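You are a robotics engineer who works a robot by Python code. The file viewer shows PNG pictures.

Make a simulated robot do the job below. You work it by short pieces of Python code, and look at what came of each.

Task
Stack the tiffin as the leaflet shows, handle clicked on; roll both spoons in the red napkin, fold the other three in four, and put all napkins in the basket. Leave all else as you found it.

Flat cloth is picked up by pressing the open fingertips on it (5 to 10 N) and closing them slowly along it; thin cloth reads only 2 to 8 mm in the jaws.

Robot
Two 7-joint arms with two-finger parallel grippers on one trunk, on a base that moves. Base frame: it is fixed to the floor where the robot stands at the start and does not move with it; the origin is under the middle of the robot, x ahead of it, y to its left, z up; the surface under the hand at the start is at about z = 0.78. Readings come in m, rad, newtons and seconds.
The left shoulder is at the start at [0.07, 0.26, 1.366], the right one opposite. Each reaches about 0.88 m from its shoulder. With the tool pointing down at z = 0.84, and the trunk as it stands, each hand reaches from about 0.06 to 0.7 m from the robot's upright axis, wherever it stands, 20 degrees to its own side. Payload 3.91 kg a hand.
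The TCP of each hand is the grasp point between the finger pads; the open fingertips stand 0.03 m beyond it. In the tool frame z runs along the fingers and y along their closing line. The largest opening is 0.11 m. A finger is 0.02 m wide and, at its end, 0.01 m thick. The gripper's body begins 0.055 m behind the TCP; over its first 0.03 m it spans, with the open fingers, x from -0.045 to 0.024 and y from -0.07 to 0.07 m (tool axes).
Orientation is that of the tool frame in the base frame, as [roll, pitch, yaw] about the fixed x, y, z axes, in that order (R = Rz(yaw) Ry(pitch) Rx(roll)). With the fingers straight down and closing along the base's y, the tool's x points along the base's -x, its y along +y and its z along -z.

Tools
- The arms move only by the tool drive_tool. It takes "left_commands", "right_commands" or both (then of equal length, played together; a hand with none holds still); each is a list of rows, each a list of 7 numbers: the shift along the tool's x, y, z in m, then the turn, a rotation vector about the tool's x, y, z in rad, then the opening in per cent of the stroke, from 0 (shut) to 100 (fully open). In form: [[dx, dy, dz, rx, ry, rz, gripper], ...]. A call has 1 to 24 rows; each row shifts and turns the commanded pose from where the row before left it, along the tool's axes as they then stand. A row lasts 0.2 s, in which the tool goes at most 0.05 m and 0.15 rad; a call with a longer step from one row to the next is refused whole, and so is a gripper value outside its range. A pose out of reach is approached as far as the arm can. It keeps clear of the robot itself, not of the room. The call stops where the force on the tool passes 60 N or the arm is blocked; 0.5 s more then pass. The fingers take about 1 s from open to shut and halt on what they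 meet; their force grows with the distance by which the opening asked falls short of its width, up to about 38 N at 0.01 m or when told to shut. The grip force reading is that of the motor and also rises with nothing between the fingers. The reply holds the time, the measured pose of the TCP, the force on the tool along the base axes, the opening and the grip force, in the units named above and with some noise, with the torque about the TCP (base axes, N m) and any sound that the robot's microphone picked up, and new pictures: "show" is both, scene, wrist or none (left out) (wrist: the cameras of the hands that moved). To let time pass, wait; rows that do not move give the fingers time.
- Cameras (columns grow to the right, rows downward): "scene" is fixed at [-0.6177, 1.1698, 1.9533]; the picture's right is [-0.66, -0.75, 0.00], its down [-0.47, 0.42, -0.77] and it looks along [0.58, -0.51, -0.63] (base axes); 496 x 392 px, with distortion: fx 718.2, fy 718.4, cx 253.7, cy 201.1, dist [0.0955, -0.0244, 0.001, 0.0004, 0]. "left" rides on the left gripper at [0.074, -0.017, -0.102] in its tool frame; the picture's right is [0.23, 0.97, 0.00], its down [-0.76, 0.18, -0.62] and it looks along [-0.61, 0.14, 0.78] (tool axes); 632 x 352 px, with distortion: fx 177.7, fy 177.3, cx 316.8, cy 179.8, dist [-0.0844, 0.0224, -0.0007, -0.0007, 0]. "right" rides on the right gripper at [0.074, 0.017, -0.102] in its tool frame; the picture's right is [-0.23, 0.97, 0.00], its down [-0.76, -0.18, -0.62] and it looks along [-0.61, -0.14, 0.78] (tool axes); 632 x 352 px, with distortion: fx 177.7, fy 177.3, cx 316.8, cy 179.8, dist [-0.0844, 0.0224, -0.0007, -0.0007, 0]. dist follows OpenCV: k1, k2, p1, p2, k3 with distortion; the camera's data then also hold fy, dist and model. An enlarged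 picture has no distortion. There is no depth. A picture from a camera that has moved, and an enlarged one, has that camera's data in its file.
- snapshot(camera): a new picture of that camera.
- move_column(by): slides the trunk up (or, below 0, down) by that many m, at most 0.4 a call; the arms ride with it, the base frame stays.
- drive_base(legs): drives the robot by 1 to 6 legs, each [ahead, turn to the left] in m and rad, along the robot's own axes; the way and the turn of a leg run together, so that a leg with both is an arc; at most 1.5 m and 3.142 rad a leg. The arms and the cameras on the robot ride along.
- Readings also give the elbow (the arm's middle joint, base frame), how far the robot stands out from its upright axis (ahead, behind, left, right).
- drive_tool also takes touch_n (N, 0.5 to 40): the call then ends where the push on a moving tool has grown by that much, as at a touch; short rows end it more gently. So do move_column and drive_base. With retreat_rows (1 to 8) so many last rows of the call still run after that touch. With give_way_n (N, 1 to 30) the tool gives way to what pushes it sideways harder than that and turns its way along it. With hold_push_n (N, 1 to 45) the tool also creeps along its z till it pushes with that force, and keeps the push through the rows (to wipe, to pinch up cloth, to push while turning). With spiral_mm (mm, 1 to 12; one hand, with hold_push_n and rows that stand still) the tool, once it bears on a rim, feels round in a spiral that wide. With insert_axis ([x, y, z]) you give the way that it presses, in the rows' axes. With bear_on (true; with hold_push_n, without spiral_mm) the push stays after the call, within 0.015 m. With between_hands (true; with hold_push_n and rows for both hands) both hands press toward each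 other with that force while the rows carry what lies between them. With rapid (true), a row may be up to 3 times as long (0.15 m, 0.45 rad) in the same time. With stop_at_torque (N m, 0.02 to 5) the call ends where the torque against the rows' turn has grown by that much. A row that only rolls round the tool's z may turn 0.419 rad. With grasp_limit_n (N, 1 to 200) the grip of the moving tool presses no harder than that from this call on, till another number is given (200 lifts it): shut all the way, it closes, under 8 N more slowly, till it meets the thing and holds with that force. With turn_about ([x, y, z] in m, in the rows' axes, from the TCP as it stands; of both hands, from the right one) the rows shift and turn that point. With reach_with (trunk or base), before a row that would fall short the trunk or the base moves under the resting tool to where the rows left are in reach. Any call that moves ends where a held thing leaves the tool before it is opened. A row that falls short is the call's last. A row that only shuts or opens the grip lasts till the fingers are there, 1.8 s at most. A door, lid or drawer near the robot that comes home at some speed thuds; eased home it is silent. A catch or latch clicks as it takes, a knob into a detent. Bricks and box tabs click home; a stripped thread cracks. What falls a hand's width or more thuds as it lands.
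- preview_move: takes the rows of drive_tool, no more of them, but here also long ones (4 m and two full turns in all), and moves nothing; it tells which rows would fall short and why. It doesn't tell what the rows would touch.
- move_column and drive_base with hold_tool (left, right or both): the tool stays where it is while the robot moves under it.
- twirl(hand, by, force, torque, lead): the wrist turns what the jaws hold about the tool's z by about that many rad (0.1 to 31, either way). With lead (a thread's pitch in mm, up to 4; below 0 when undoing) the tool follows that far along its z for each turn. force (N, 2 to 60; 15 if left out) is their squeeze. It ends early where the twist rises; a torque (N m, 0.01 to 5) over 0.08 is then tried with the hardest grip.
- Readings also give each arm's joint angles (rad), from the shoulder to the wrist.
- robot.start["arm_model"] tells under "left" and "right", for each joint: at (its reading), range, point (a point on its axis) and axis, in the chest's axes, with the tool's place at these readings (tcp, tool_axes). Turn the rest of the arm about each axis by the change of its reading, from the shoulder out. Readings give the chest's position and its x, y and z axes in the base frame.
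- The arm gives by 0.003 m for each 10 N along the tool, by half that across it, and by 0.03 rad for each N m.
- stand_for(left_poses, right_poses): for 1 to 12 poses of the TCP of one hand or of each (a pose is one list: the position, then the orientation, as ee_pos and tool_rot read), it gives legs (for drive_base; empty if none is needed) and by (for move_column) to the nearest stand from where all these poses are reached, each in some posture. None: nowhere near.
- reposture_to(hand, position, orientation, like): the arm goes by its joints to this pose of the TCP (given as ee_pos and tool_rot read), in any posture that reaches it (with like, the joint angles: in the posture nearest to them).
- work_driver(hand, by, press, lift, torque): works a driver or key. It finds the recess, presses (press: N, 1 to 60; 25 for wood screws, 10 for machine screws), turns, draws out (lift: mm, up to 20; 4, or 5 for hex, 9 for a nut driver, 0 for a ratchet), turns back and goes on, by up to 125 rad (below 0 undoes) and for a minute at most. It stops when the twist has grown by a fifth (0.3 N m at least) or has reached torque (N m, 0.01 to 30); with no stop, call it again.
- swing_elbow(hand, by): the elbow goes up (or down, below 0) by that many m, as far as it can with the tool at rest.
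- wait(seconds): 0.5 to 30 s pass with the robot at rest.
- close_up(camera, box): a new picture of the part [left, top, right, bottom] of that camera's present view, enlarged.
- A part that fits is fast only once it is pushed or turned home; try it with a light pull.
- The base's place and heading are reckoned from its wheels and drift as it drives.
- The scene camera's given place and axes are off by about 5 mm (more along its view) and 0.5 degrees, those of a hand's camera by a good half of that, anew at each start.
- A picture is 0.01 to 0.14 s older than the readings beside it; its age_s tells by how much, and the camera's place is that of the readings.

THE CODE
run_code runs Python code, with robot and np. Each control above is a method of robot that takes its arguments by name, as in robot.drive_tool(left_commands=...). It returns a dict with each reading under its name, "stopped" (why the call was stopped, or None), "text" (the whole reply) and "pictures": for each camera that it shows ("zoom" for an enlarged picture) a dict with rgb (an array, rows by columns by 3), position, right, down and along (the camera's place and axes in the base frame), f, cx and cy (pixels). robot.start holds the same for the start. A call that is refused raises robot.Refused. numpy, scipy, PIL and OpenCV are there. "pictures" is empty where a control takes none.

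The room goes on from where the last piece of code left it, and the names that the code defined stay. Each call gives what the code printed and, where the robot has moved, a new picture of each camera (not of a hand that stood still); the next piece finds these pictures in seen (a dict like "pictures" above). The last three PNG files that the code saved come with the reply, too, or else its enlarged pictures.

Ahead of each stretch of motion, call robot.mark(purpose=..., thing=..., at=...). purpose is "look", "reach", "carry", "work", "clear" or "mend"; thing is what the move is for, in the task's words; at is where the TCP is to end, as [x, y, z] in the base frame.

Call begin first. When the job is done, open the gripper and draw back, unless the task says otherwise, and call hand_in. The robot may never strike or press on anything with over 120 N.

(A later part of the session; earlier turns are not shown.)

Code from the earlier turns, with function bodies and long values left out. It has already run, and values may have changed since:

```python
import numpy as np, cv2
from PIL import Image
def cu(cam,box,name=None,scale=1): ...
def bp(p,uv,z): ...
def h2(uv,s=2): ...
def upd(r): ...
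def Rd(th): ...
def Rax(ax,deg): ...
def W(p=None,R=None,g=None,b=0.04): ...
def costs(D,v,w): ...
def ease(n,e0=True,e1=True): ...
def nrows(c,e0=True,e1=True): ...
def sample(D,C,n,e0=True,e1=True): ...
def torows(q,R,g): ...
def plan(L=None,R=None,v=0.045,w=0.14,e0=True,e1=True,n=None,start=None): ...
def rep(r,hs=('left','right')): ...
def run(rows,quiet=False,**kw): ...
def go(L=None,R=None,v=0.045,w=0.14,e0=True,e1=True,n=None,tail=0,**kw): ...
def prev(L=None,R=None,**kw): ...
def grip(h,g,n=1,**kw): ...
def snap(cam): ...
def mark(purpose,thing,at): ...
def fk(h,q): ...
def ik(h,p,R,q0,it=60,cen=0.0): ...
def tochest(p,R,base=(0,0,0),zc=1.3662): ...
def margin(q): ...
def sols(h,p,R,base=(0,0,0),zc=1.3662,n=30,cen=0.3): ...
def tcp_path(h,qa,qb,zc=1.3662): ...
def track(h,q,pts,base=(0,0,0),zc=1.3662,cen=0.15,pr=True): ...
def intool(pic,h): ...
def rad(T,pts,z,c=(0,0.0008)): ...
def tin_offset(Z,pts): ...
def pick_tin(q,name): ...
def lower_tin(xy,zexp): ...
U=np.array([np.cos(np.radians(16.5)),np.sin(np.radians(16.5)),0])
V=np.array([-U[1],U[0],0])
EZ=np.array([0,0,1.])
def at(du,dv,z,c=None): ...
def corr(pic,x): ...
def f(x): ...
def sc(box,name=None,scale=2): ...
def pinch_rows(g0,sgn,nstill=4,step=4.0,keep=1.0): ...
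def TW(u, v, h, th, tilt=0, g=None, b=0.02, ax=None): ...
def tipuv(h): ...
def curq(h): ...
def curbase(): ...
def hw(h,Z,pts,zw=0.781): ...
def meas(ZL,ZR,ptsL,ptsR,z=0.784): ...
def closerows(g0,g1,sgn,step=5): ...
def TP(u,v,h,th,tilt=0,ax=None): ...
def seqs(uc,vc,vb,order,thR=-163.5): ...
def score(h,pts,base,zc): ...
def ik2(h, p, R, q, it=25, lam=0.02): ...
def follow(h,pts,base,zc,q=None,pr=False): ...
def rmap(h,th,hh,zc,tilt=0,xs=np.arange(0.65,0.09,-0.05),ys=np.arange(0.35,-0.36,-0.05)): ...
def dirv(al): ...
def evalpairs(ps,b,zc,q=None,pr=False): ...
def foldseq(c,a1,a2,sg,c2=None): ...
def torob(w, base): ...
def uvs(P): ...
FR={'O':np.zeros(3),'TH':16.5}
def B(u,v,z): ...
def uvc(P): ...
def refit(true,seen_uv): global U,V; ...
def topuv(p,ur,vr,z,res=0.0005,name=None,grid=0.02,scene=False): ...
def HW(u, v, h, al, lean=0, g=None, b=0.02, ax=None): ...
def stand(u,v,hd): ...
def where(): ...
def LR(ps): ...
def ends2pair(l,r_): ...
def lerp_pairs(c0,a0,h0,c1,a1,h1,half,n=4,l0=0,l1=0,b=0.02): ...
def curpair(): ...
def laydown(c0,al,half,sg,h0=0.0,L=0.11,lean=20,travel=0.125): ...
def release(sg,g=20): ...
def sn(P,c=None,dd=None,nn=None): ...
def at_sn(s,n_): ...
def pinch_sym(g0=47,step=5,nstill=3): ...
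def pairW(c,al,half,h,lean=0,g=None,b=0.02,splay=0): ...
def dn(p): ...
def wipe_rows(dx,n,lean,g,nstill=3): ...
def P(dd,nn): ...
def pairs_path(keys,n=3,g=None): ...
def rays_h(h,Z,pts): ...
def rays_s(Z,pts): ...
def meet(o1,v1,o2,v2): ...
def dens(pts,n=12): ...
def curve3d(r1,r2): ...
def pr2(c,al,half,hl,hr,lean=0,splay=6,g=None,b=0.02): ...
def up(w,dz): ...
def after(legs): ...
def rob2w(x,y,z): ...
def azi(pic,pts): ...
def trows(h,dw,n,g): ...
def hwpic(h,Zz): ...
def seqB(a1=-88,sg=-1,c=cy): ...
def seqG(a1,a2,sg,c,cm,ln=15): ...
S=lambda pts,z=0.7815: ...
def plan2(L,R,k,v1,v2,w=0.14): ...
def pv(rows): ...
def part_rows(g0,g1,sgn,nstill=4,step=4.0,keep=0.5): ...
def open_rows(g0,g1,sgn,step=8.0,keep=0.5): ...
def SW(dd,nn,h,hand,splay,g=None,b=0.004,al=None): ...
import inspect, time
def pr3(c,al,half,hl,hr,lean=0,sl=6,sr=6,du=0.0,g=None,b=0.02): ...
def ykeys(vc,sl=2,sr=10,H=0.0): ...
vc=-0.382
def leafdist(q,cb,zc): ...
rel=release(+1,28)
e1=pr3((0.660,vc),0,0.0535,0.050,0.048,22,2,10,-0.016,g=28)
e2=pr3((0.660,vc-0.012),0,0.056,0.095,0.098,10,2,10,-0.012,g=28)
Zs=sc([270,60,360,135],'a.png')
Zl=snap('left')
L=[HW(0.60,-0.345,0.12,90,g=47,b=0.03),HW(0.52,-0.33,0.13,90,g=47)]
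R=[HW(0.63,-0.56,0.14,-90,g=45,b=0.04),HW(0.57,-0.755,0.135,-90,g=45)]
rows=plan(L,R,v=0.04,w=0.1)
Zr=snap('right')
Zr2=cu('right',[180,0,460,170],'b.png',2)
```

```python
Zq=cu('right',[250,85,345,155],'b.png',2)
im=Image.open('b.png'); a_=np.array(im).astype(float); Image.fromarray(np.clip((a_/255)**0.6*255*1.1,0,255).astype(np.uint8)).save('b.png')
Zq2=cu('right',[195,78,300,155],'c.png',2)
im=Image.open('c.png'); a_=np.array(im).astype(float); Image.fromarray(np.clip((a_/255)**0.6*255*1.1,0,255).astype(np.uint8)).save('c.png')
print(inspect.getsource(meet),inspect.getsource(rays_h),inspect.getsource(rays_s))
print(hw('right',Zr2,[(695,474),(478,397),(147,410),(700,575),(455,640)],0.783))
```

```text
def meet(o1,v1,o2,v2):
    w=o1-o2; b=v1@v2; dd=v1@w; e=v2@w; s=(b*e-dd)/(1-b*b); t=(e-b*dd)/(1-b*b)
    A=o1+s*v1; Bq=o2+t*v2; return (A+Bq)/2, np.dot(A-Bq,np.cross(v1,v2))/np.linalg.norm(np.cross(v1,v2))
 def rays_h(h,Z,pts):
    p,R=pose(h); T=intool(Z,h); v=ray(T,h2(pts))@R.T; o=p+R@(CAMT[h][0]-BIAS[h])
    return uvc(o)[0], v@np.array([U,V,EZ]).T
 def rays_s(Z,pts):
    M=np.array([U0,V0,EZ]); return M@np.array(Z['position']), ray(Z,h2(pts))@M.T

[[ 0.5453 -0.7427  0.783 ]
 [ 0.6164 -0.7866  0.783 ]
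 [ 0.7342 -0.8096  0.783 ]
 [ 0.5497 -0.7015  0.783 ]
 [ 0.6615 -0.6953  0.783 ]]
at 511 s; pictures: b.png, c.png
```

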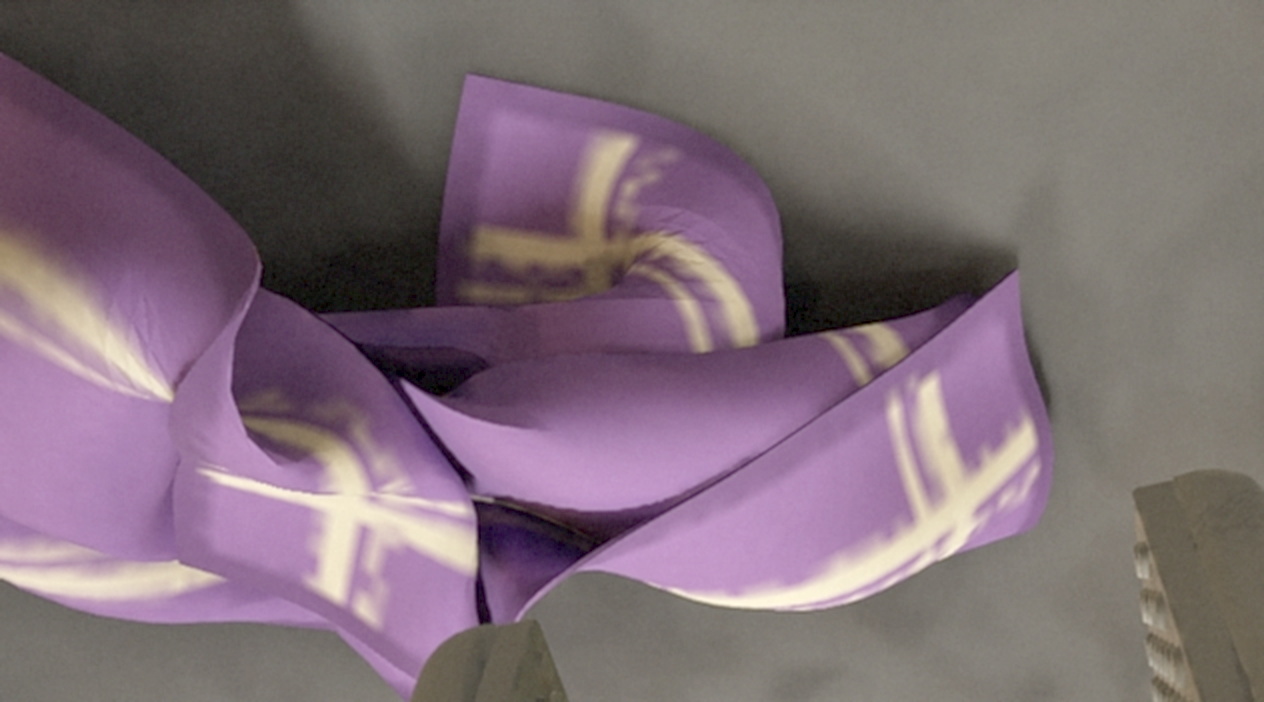

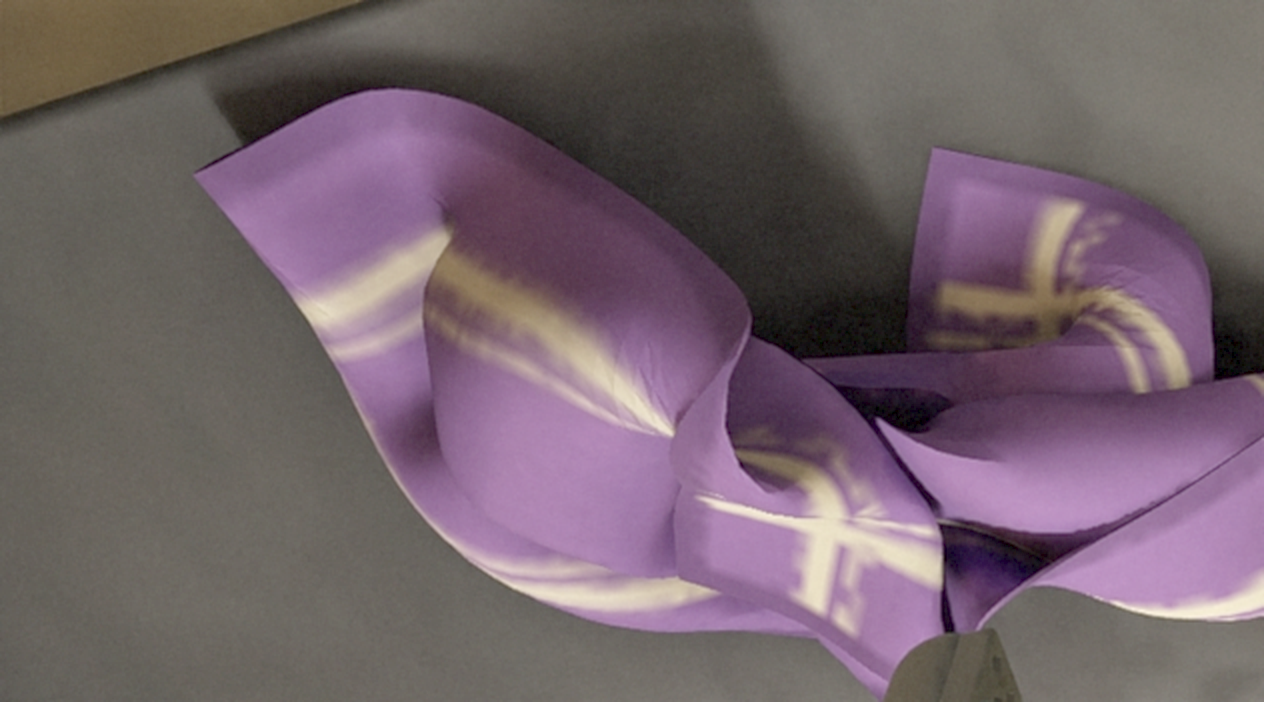

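```python
Zp=sc([345,50,378,76],'a.png')
def tri(Zh,ph,Zs_,ps,h='right'):
    o1,v1=rays_h(h,Zh,ph); o2,v2=rays_s(Zs_,ps)
    for a,b in zip(v1,v2):
        m,e=meet(o1,a,o2,b); print((m-[0,0,0.78]).round(4),round(e,4))
Zp0=sc([318,32,378,80])
tri(Zq,[(1020,270),(962,505),(1030,425),(928,375)],Zp0,[(871,611),(750,552),(820,622),(778,508)])
```

```text
[ 0.5425 -0.744   0.0043] -0.0062
[ 0.5586 -0.7181  0.0249] -0.0032
[ 0.545  -0.7228  0.0109] -0.0061
[ 0.5607 -0.7384  0.025 ] -0.0013
at 511 s; pictures: a.png
```

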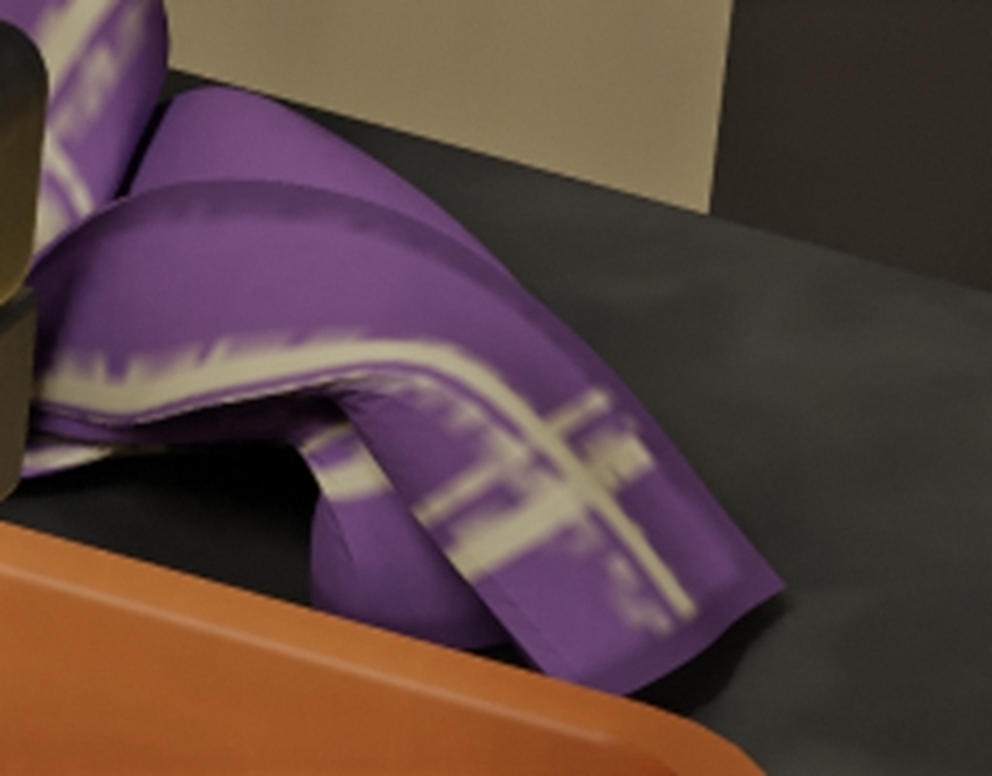

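```python
cb,zc=curbase(); q=curq('right')
Wp=[HW(0.548,-0.728,0.06,-172),HW(0.547,-0.722,0.003,-172),HW(0.55,-0.725,0.12,-160),HW(0.52,-0.72,0.25,-140),HW(0.48,-0.70,0.40,-120)]
m,qq=follow('right',[(w['p'],w['R']) for w in Wp],cb,zc,q,True); print(m)
print(robot.start['arm_model']['right'])
```

```text
right [ 0.548 -0.728  0.87 ] [ 1.49  0.64 -2.11  1.99 -1.05 -0.29  2.69] e 0.0000 el [ 0.39 -0.47 -0.04]
right [ 0.547 -0.722  0.813] [ 1.31  0.62 -2.03  1.85 -1.02 -0.37  2.58] e 0.0000 el [ 0.38 -0.46 -0.1 ]
right [ 0.55  -0.725  0.93 ] [ 1.67  0.63 -2.15  2.11 -1.07 -0.19  2.6 ] e 0.0000 el [ 0.39 -0.46  0.01]
right [ 0.52 -0.72  1.06] [ 2.07  0.64 -2.18  2.38 -1.09  0.07  2.48] e 0.0001 el [ 0.36 -0.47  0.14]
right [ 0.48 -0.7   1.21] [ 2.54  0.62 -2.11  2.47 -1.02  0.54  2.28] e 0.0001 el [ 0.26 -0.46  0.26]
[0.3081 0.4232 0.3935 0.1336 0.0417]
{'at': [1.62979, -0.26128, -2.03104, 1.97397, -1.10741, -0.12828, -2.51886], 'range': [[-1.15192, 2.96706], [-0.40143, 2.56563], [-2.56563, 2.56563], [0.03491, 2.51327], [-1.46608, 1.46608], [-2.00713, 2.00713], [-3.00197, 3.00197]], 'point': [[0.0698, -0.1881, 0.0], [0.0698, -0.2605, 0.0], [0.1793, -0.2312, 0.0065], [0.4283, -0.1359, 0.0075], [0.3218, 0.0433, -0.0992], [0.3138, 0.0376, -0.1761], [0.3139, 0.0377, -0.2311]], 'axis': [[0.0, -1.0, -0.0002], [0.0591, 0.0002, -0.9982], [0.9644, 0.2584, 0.0572], [-0.1676, 0.4289, 0.8877], [0.8067, 0.5772, -0.1266], [-0.5818, 0.8133, 0.0008], [0.0006, 0.0014, -1.0]], 'slides': [False, False, False, False, False, False, False], 'tcp': [0.3139, 0.0379, -0.3661], 'tool_axes': [[-1.0, 0.0017, -0.0006], [0.0017, 1.0, 0.0014], [0.0006, 0.0014, -1.0]]}
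at 511 s; pictures: none, as the robot has not moved
```

```python
R=[HW(0.549,-0.727,0.075,-160,g=66,b=0.02),HW(0.547,-0.722,0.04,-172,g=66)]
rows=plan(None,R,v=0.03,w=0.145)
if pv(rows):
    mark('reach','purple napkin',HW(0.547,-0.722,0.003,-172)['p']); r=run(rows)
Zq=cu('right',[230,40,410,200],'b.png',2)
im=Image.open('b.png'); a_=np.array(im).astype(float); Image.fromarray(np.clip((a_/255)**0.7*255*1.1,0,255).astype(np.uint8)).save('b.png')
Zp=sc([335,35,385,80],'a.png')
```

```text
12 rows; every row is in reach
t 513.4 stopped: None
  right [ 0.7167 -0.5408  0.8504] th -155.0 zax [-0.002 -0.007 -1.   ] F [0.4, -0.3, -0.1] M [0.03, 0.04, -0.02] w 0.0716 gf 0.0 q [1.351, 0.651, -1.963, 1.934, -1.136, -0.344, 2.649] el [0.735, -0.75, 1.217]
  TEXT: right joints allow a turn about the tool's z of: [0.349, -5.76] | stops so far: 1
at 513 s; pictures: scene, right, b.png, a.png
```

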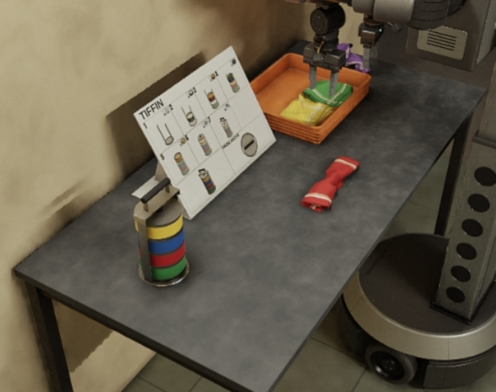

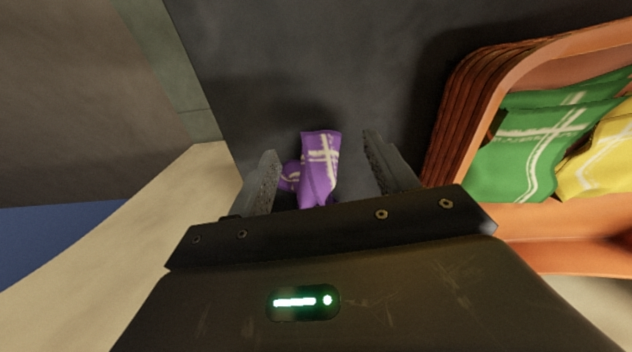

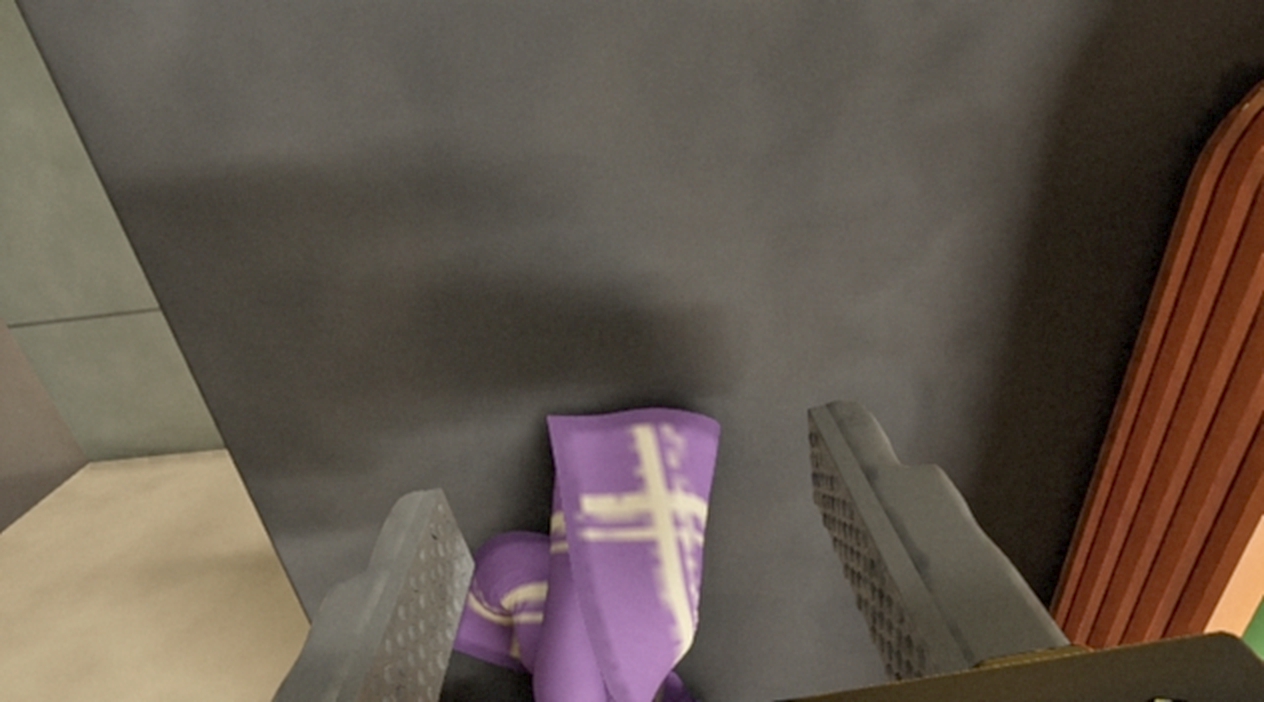

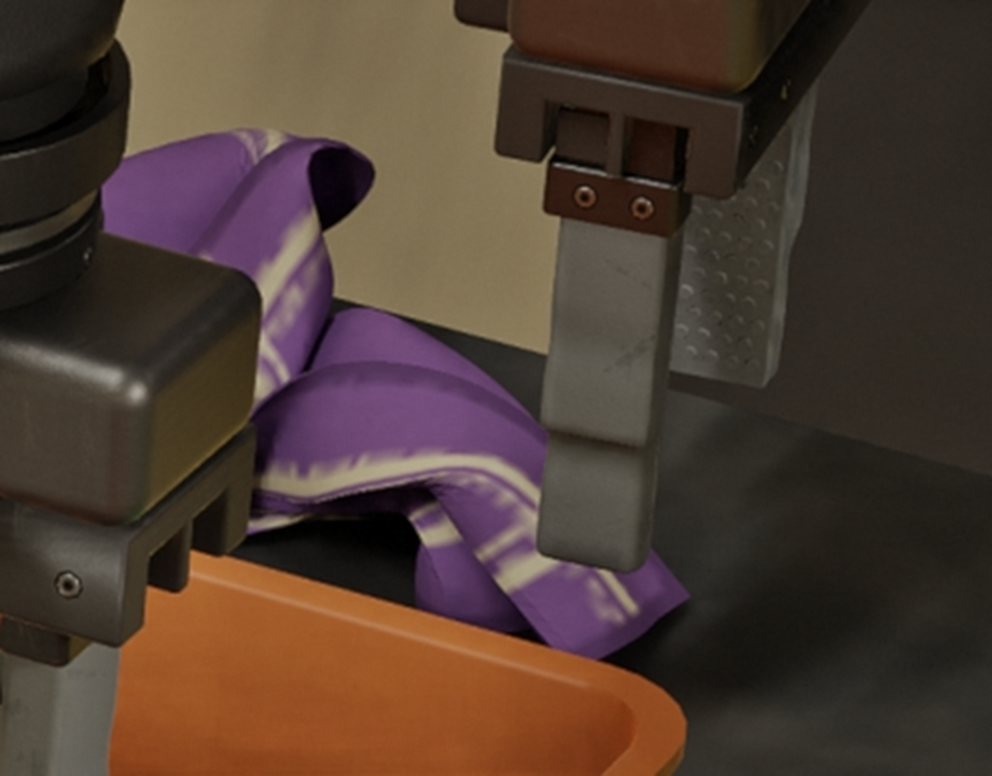

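```python
print(hw('right',Zq,[(548,416),(650,408),(720,424)],0.784), hw('right',Zq,[(660,510)],0.805))
tri(Zq,[(548,416),(660,508)],Zp0,[(871,611),(750,552)])
print(tipuv('right'))
```

```text
[[ 0.544  -0.7423  0.784 ]
 [ 0.5441 -0.7178  0.784 ]
 [ 0.5496 -0.7012  0.784 ]] [[ 0.5599 -0.717   0.805 ]]
[ 0.5407 -0.7422  0.0063] -0.0044
[ 0.5575 -0.7171  0.0261] -0.0023
[ 0.5474 -0.7226  0.0404]
at 513 s; pictures: none, as the robot has not moved
```

```python
R=[HW(0.551,-0.7215,0.003,-181,g=60)]
rows=plan(None,R,v=0.011,w=0.06)
rows['right']+=[[0,0,0,0,0,0,g_] for g_ in (52,44,37,30,24,18,12,6,0,0)]
r=run(rows)
Zq=cu('right',[230,40,410,200],'b.png',2)
im=Image.open('b.png'); a_=np.array(im).astype(float); Image.fromarray(np.clip((a_/255)**0.7*255*1.1,0,255).astype(np.uint8)).save('b.png')
Zp=sc([335,35,385,80],'a.png')
```

```text
t 523.6 stopped: None
  right [ 0.72   -0.5388  0.8128] th -163.9 zax [ 0.002  0.    -1.   ] F [0.4, -0.2, -0.3] M [0.0, 0.04, -0.04] w 0.0104 gf 34.6 q [1.272, 0.632, -1.972, 1.829, -1.059, -0.375, 2.71] el [0.73, -0.745, 1.192]
  TEXT: right joints allow a turn about the tool's z of: [0.349, -5.76] | stops so far: 1
at 524 s; pictures: scene, right, b.png, a.png
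```

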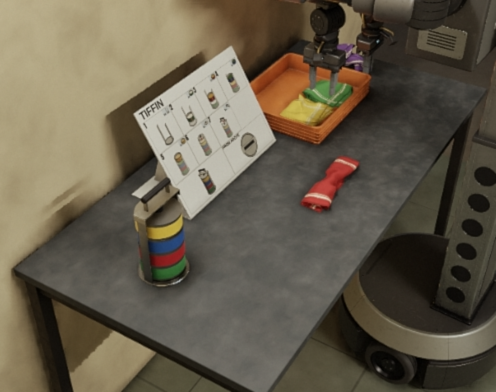

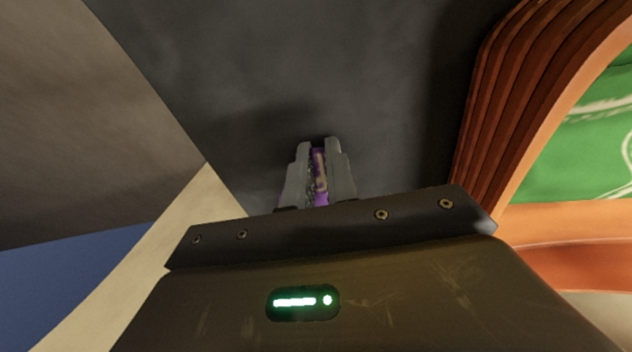

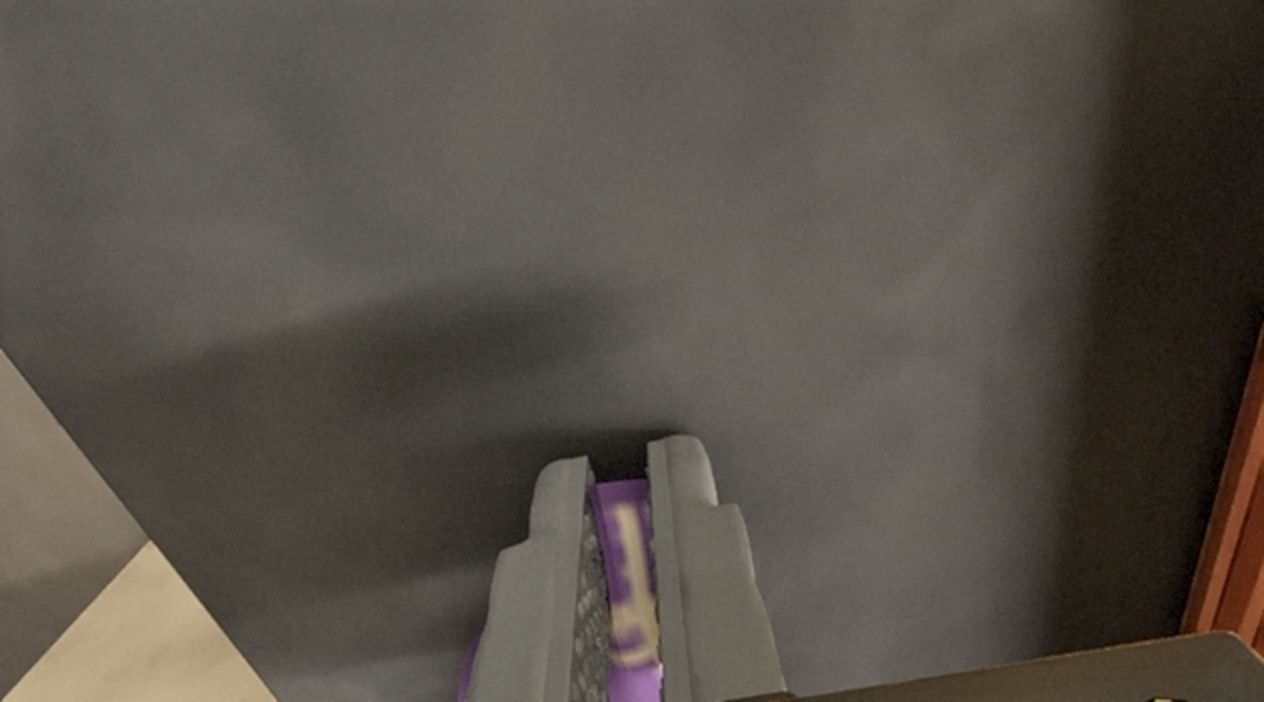

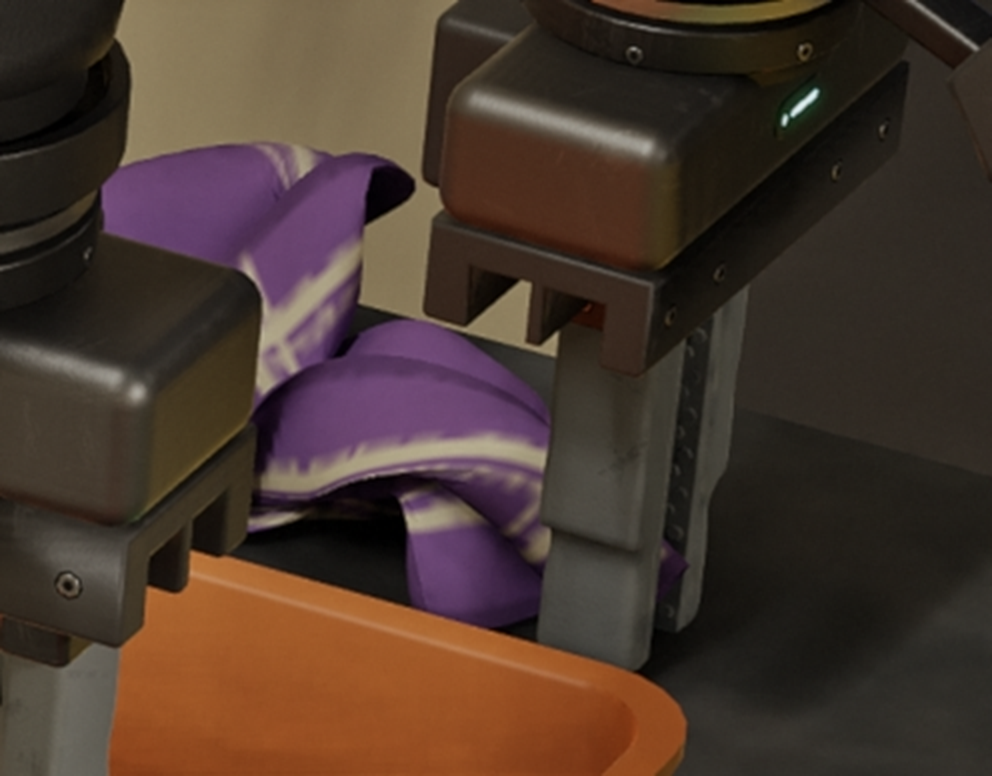

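```python
R=[HW(0.555,-0.722,0.10,-175,g=0,b=0.03),HW(0.56,-0.725,0.20,-155,g=0,b=0.04),HW(0.52,-0.72,0.31,-135,g=0,b=0.04),HW(0.48,-0.71,0.385,-120,g=0)]
rows=plan(None,R,v=0.024,w=0.1)
if pv(rows):
    mark('carry','purple napkin',R[-1]['p']); r=run(rows)
Zp=sc([320,0,430,100],'a.png')
Zr=snap('right'); Image.fromarray(Zr['rgb']).resize((1264,704),Image.LANCZOS).save('b.png')
```

```text
19 rows; every row is in reach
t 527.8 stopped: None
  right [ 0.6469 -0.5499  1.1954] th -102.7 zax [ 0.006  0.002 -1.   ] F [0.3, 0.0, -0.4] M [-0.01, 0.02, -0.03] w 0.0108 gf 35.6 q [2.375, 0.707, -1.916, 2.513, -1.194, 0.504, 2.29] el [0.655, -0.791, 1.513]
  TEXT: right joints allow a turn about the tool's z of: [0.698, -5.236] | stops so far: 1
at 529 s; pictures: scene, right, a.png, b.png
```

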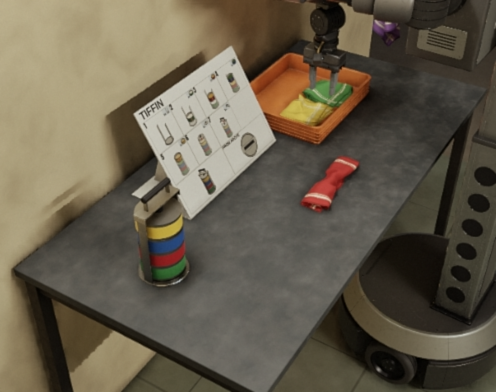

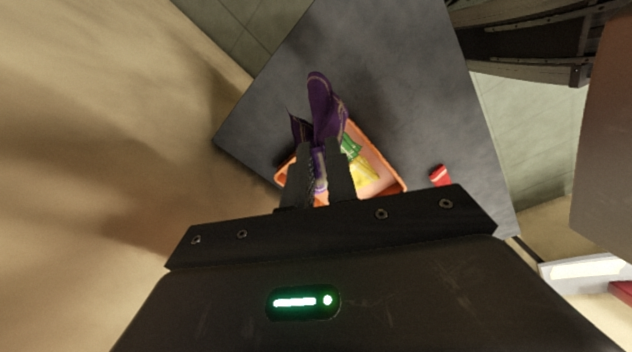

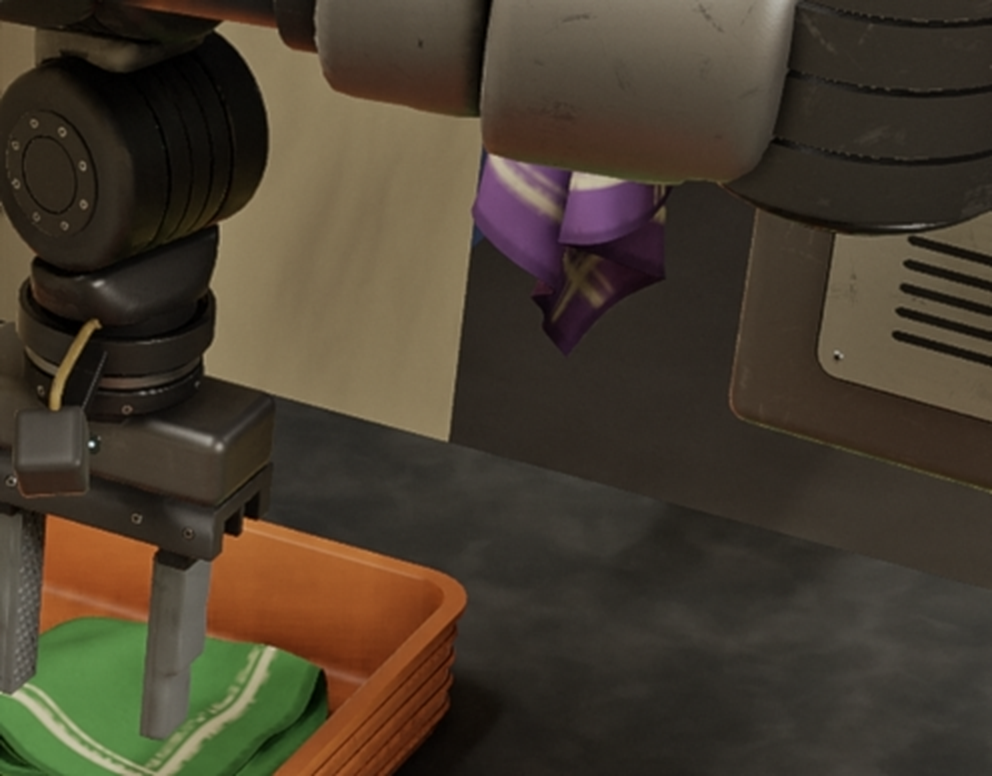

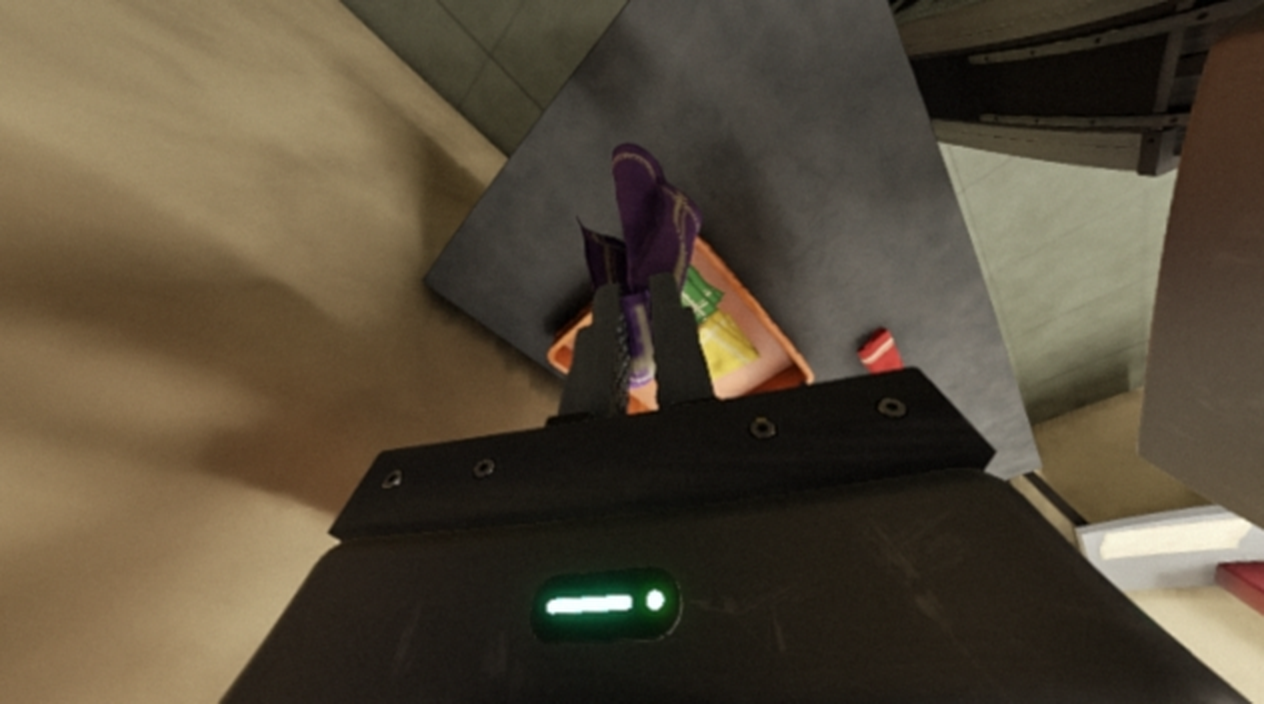

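```python
def gam(name,g=0.6,k=1.1):
    a_=np.array(Image.open(name)).astype(float); Image.fromarray(np.clip((a_/255)**g*255*k,0,255).astype(np.uint8)).save(name)
Zq=cu('right',[250,60,390,170],'b.png',2); gam('b.png',0.5)
Zp=sc([365,10,410,52],'a.png'); gam('a.png')
print(tipuv('right'))
```

```text
[ 0.4783 -0.7105  0.3854]
at 532 s; pictures: b.png, a.png
```

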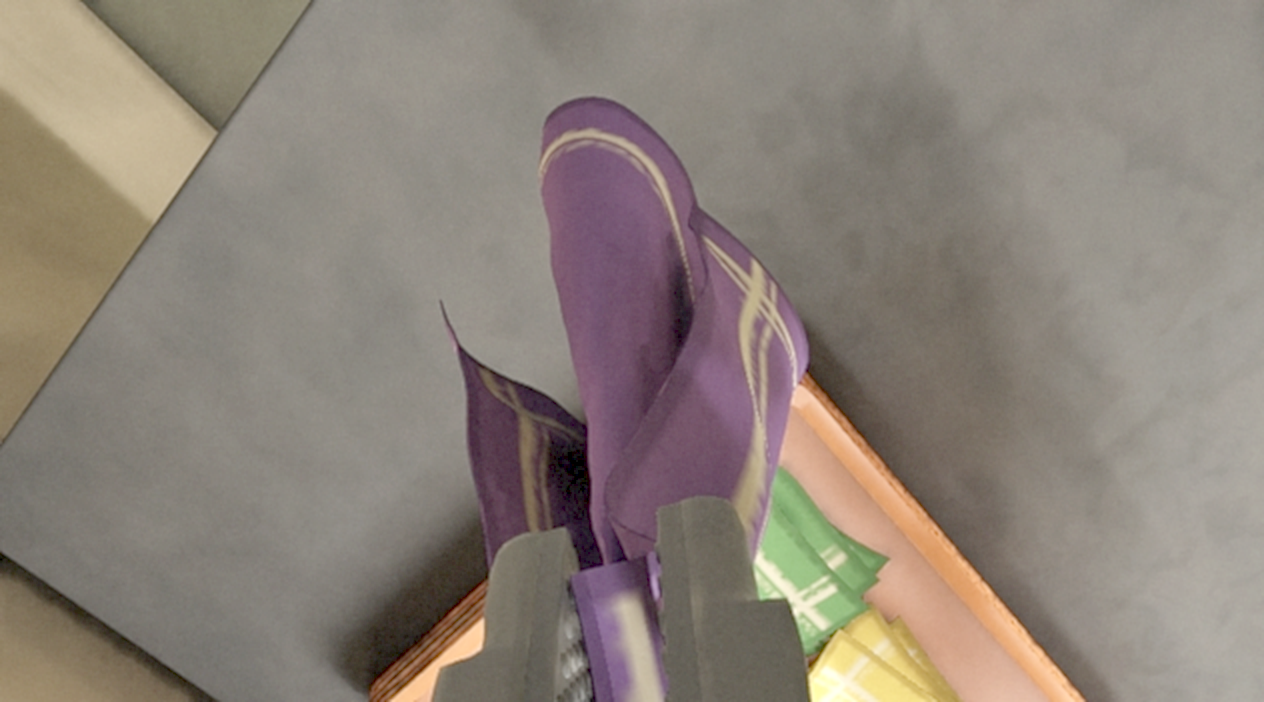

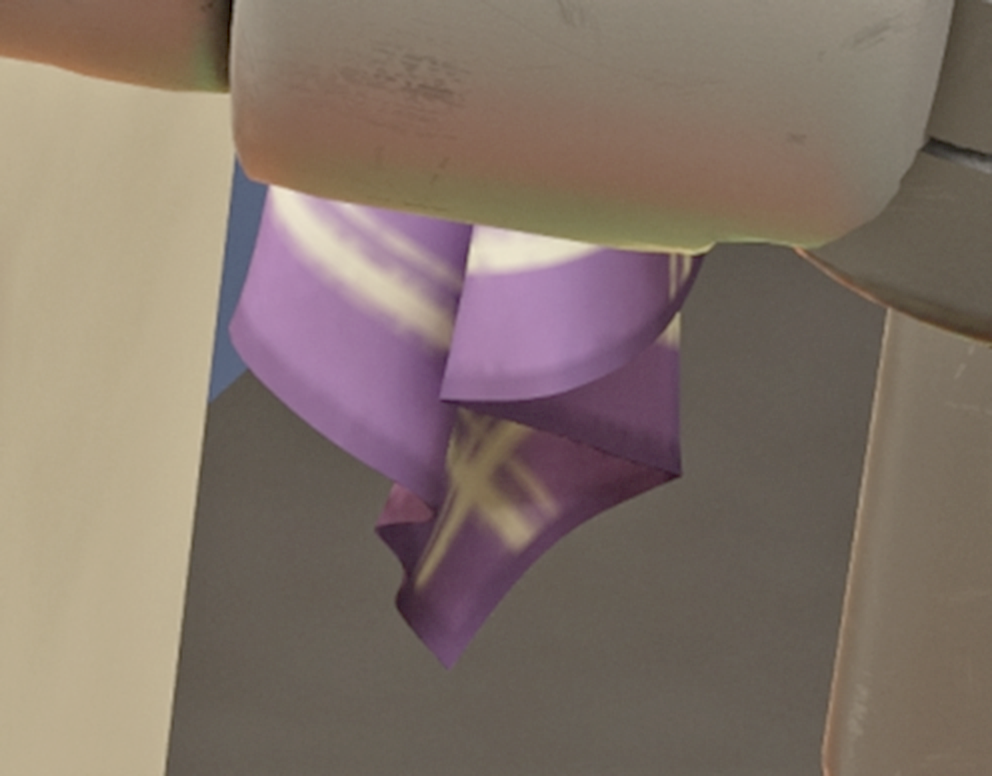

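```python
tip=tipuv('right')
o,vv=rays_h('right',Zq,[(442,300),(695,210),(590,98),(515,400),(755,300)])
for v_ in vv:
    out=[]
    for dist in (0.18,0.21,0.24):
        w_=o-(tip+[0,0,0.78]); b_=w_@v_; t_=-b_+np.sqrt(b_*b_-w_@w_+dist**2); out.append((o+t_*v_-tip-[0,0,0.78]).round(3))
    print(*out)
o2,v2=rays_s(Zp,[(448,668)]); t_=((tip[:2]-o2[:2])@v2[0][:2])/(v2[0][:2]@v2[0][:2]); print('bottom',(o2+t_*v2[0]-[0,0,0.78]).round(3))
vc=-0.50
KK=[pairW((0.15,vc),0,0.105,0.22,25),pairW((0.22,vc),0,0.105,0.21,22),pairW((0.32,vc),0,0.105,0.13,15),pairW((0.40,vc),0,0.105,0.06,10),pairW((0.445,vc),0,0.105,0.015,10)]
qs={'left':curq('left'),'right':np.array([1.62,0.4,-2.0,2.05,-1.15,-0.14,1.6])}
for ub in (-0.08,-0.12,-0.16):
    for z_ in (1.30,1.36):
        print(ub,z_,evalpairs(KK,stand(ub,-0.444,-1.6),z_,qs).tolist())
```

```text
[ 0.043 -0.027 -0.173] [ 0.052 -0.024 -0.202] [ 0.061 -0.021 -0.231]
[-0.02   0.004 -0.179] [-0.017  0.01  -0.209] [-0.015  0.016 -0.239]
[-0.018 -0.033 -0.176] [-0.015 -0.031 -0.207] [-0.012 -0.028 -0.238]
[ 0.049  0.006 -0.173] [ 0.058  0.011 -0.202] [ 0.067  0.017 -0.23 ]
[-0.018  0.032 -0.176] [-0.015  0.04  -0.206] [-0.012  0.048 -0.235]
bottom [ 0.489 -0.707  0.119]
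-0.08 1.3 [[0.19, 0.38, 0.46, 0.43, 0.35], [0.04, 0.25, 0.42, 0.43, 0.42]]
-0.08 1.36 [[0.28, 0.45, 0.45, 0.41, 0.27], [0.14, 0.33, 0.42, 0.44, 0.43]]
-0.12 1.3 [[0.31, 0.45, 0.44, 0.39, 0.24], [0.17, 0.39, 0.41, 0.41, 0.38]]
-0.12 1.36 [[0.39, 0.45, 0.44, 0.35, 0.02], [0.26, 0.44, 0.42, 0.43, 0.29]]
-0.16 1.3 [[0.44, 0.45, 0.42, 0.32, -0.2], [0.31, 0.43, 0.39, 0.38, 0.04]]
-0.16 1.36 [[0.46, 0.45, 0.41, 0.23, -0.46], [0.4, 0.42, 0.4, 0.39, -0.3]]
at 532 s; pictures: none, as the robot has not moved
```

```python
legs=[[-0.24,0.0]]; bs=stand(*after(legs)); print(after(legs))
def LT(p,az,tilt,g=None,b=0.02,back=0.0):
    # left hand: fingertip at p (u,v,h); top leans toward azimuth az by tilt
    a=np.radians(az); e=np.cos(a)*U+np.sin(a)*V; ax=np.cross(EZ,e)
    R=Rax(ax,tilt)@Rd(FR['TH']+az)
    return W(B(p[0],p[1],0.78+p[2])-(0.03+back)*R[:,2],R,g,b)
w_=LT((0.32,-0.56,0.12),80,45,40,back=0.09); print(w_['R'][:,2],uvc(w_['p']))
cb,zc=curbase()
print(follow('left',[(w_['p'],w_['R']),(LT((0.32,-0.56,0.12),80,45)['p'],w_['R'])],bs,zc,curq('left'),True)[0])
Wr=[HW(0.30,-0.67,0.36,-45),HW(0.36,-0.62,0.33,35)]
print(follow('right',[(w['p'],w['R']) for w in Wr],bs,zc,curq('right'),True)[0])
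```

```text
(np.float64(-0.10090324310931689), np.float64(-0.44418575421400247), np.float64(-1.627))
[ 0.0884 -0.7016 -0.7071] [[ 0.3347 -0.4764  0.9849]]
left [ 0.335 -0.476  0.985] [ 1.31  0.44 -1.65  1.89 -0.72 -0.01  1.18] e 0.0000 el [ 0.41  0.39 -0.09]
left [ 0.324 -0.539  0.921] [ 1.19  0.27 -1.7   1.71 -0.64 -0.08  1.1 ] e 0.0000 el [ 0.42  0.33 -0.14]
[0.6229 0.6668]
right [ 0.3  -0.67  1.17] [ 2.35  0.52 -2.13  2.29 -1.04  0.41  0.88] e 0.0000 el [ 0.32 -0.43  0.23]
right [ 0.36 -0.62  1.14] [ 2.2   0.35 -2.13  2.04 -1.03  0.39 -0.58] e 0.0000 el [ 0.37 -0.37  0.2 ]
[0.224  0.4358]
at 532 s; pictures: none, as the robot has not moved
```

```python
mark('carry','purple napkin',HW(0.36,-0.62,0.33,35)['p'])
r=upd(robot.drive_base(legs=legs)); rep(r); print(where())
L=[LT((0.32,-0.56,0.125),85,45,40,back=0.12)]
R=[HW(0.30,-0.67,0.36,-45,g=0,b=0.04),HW(0.36,-0.62,0.33,35,g=0)]
rows=plan(L,R,v=0.03,w=0.145)
if pv(rows): r=run(rows)
Zp=sc([345,10,455,110],'a.png')
Zq=cu('right',[240,40,400,180],'b.png',2); gam('b.png',0.5)
Zl=cu('left',[200,40,440,220],'c.png',2); gam('c.png',0.7)
```

```text
t 534.3 stopped: None
  left [ 0.3456 -0.2382  0.9383] th 107.5 zax [-0.005  0.004 -1.   ] F [0.2, 0.6, 0.0] M [-0.04, -0.01, 0.01] w 0.0515 gf 0.1 q [1.599, 0.274, -2.014, 2.171, -1.196, -0.216, 1.881] el [0.35, -0.025, 1.296]
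  right [ 0.42   -0.6134  1.1942] th -102.7 zax [-0.005  0.001 -1.   ] F [0.7, 0.3, -0.5] M [-0.04, 0.05, -0.03] w 0.0104 gf 34.2 q [2.374, 0.71, -1.918, 2.506, -1.196, 0.51, 2.283] el [0.425, -0.855, 1.511]
  TEXT: stops so far: 1
[-0.098 -0.445 -1.478  1.299]
21 rows; every row is in reach
t 539.6 stopped: None
  left [ 0.4257 -0.3502  1.0121] th 101.7 zax [ 0.149 -0.689 -0.709] F [-0.5, 0.4, 0.1] M [0.0, -0.11, 0.06] w 0.0457 gf 0.1 q [1.412, 0.511, -1.721, 2.035, -0.648, -0.082, 1.326] el [0.296, 0.047, 1.24]
  right [ 0.5046 -0.4994  1.1412] th 51.8 zax [ 0.002  0.005 -1.   ] F [0.3, 0.1, -0.5] M [-0.02, 0.03, -0.05] w 0.0022 gf 38.2 q [2.133, 0.398, -2.004, 2.049, -1.154, 0.365, -0.585] el [0.485, -0.731, 1.48]
  TEXT: left joints allow a turn about the tool's z of: [4.363, -1.745] | right joints allow a turn about the tool's z of: [3.491, -2.443] | stops so far: 1
at 542 s; pictures: scene, right, left, a.png, b.png, c.png
```

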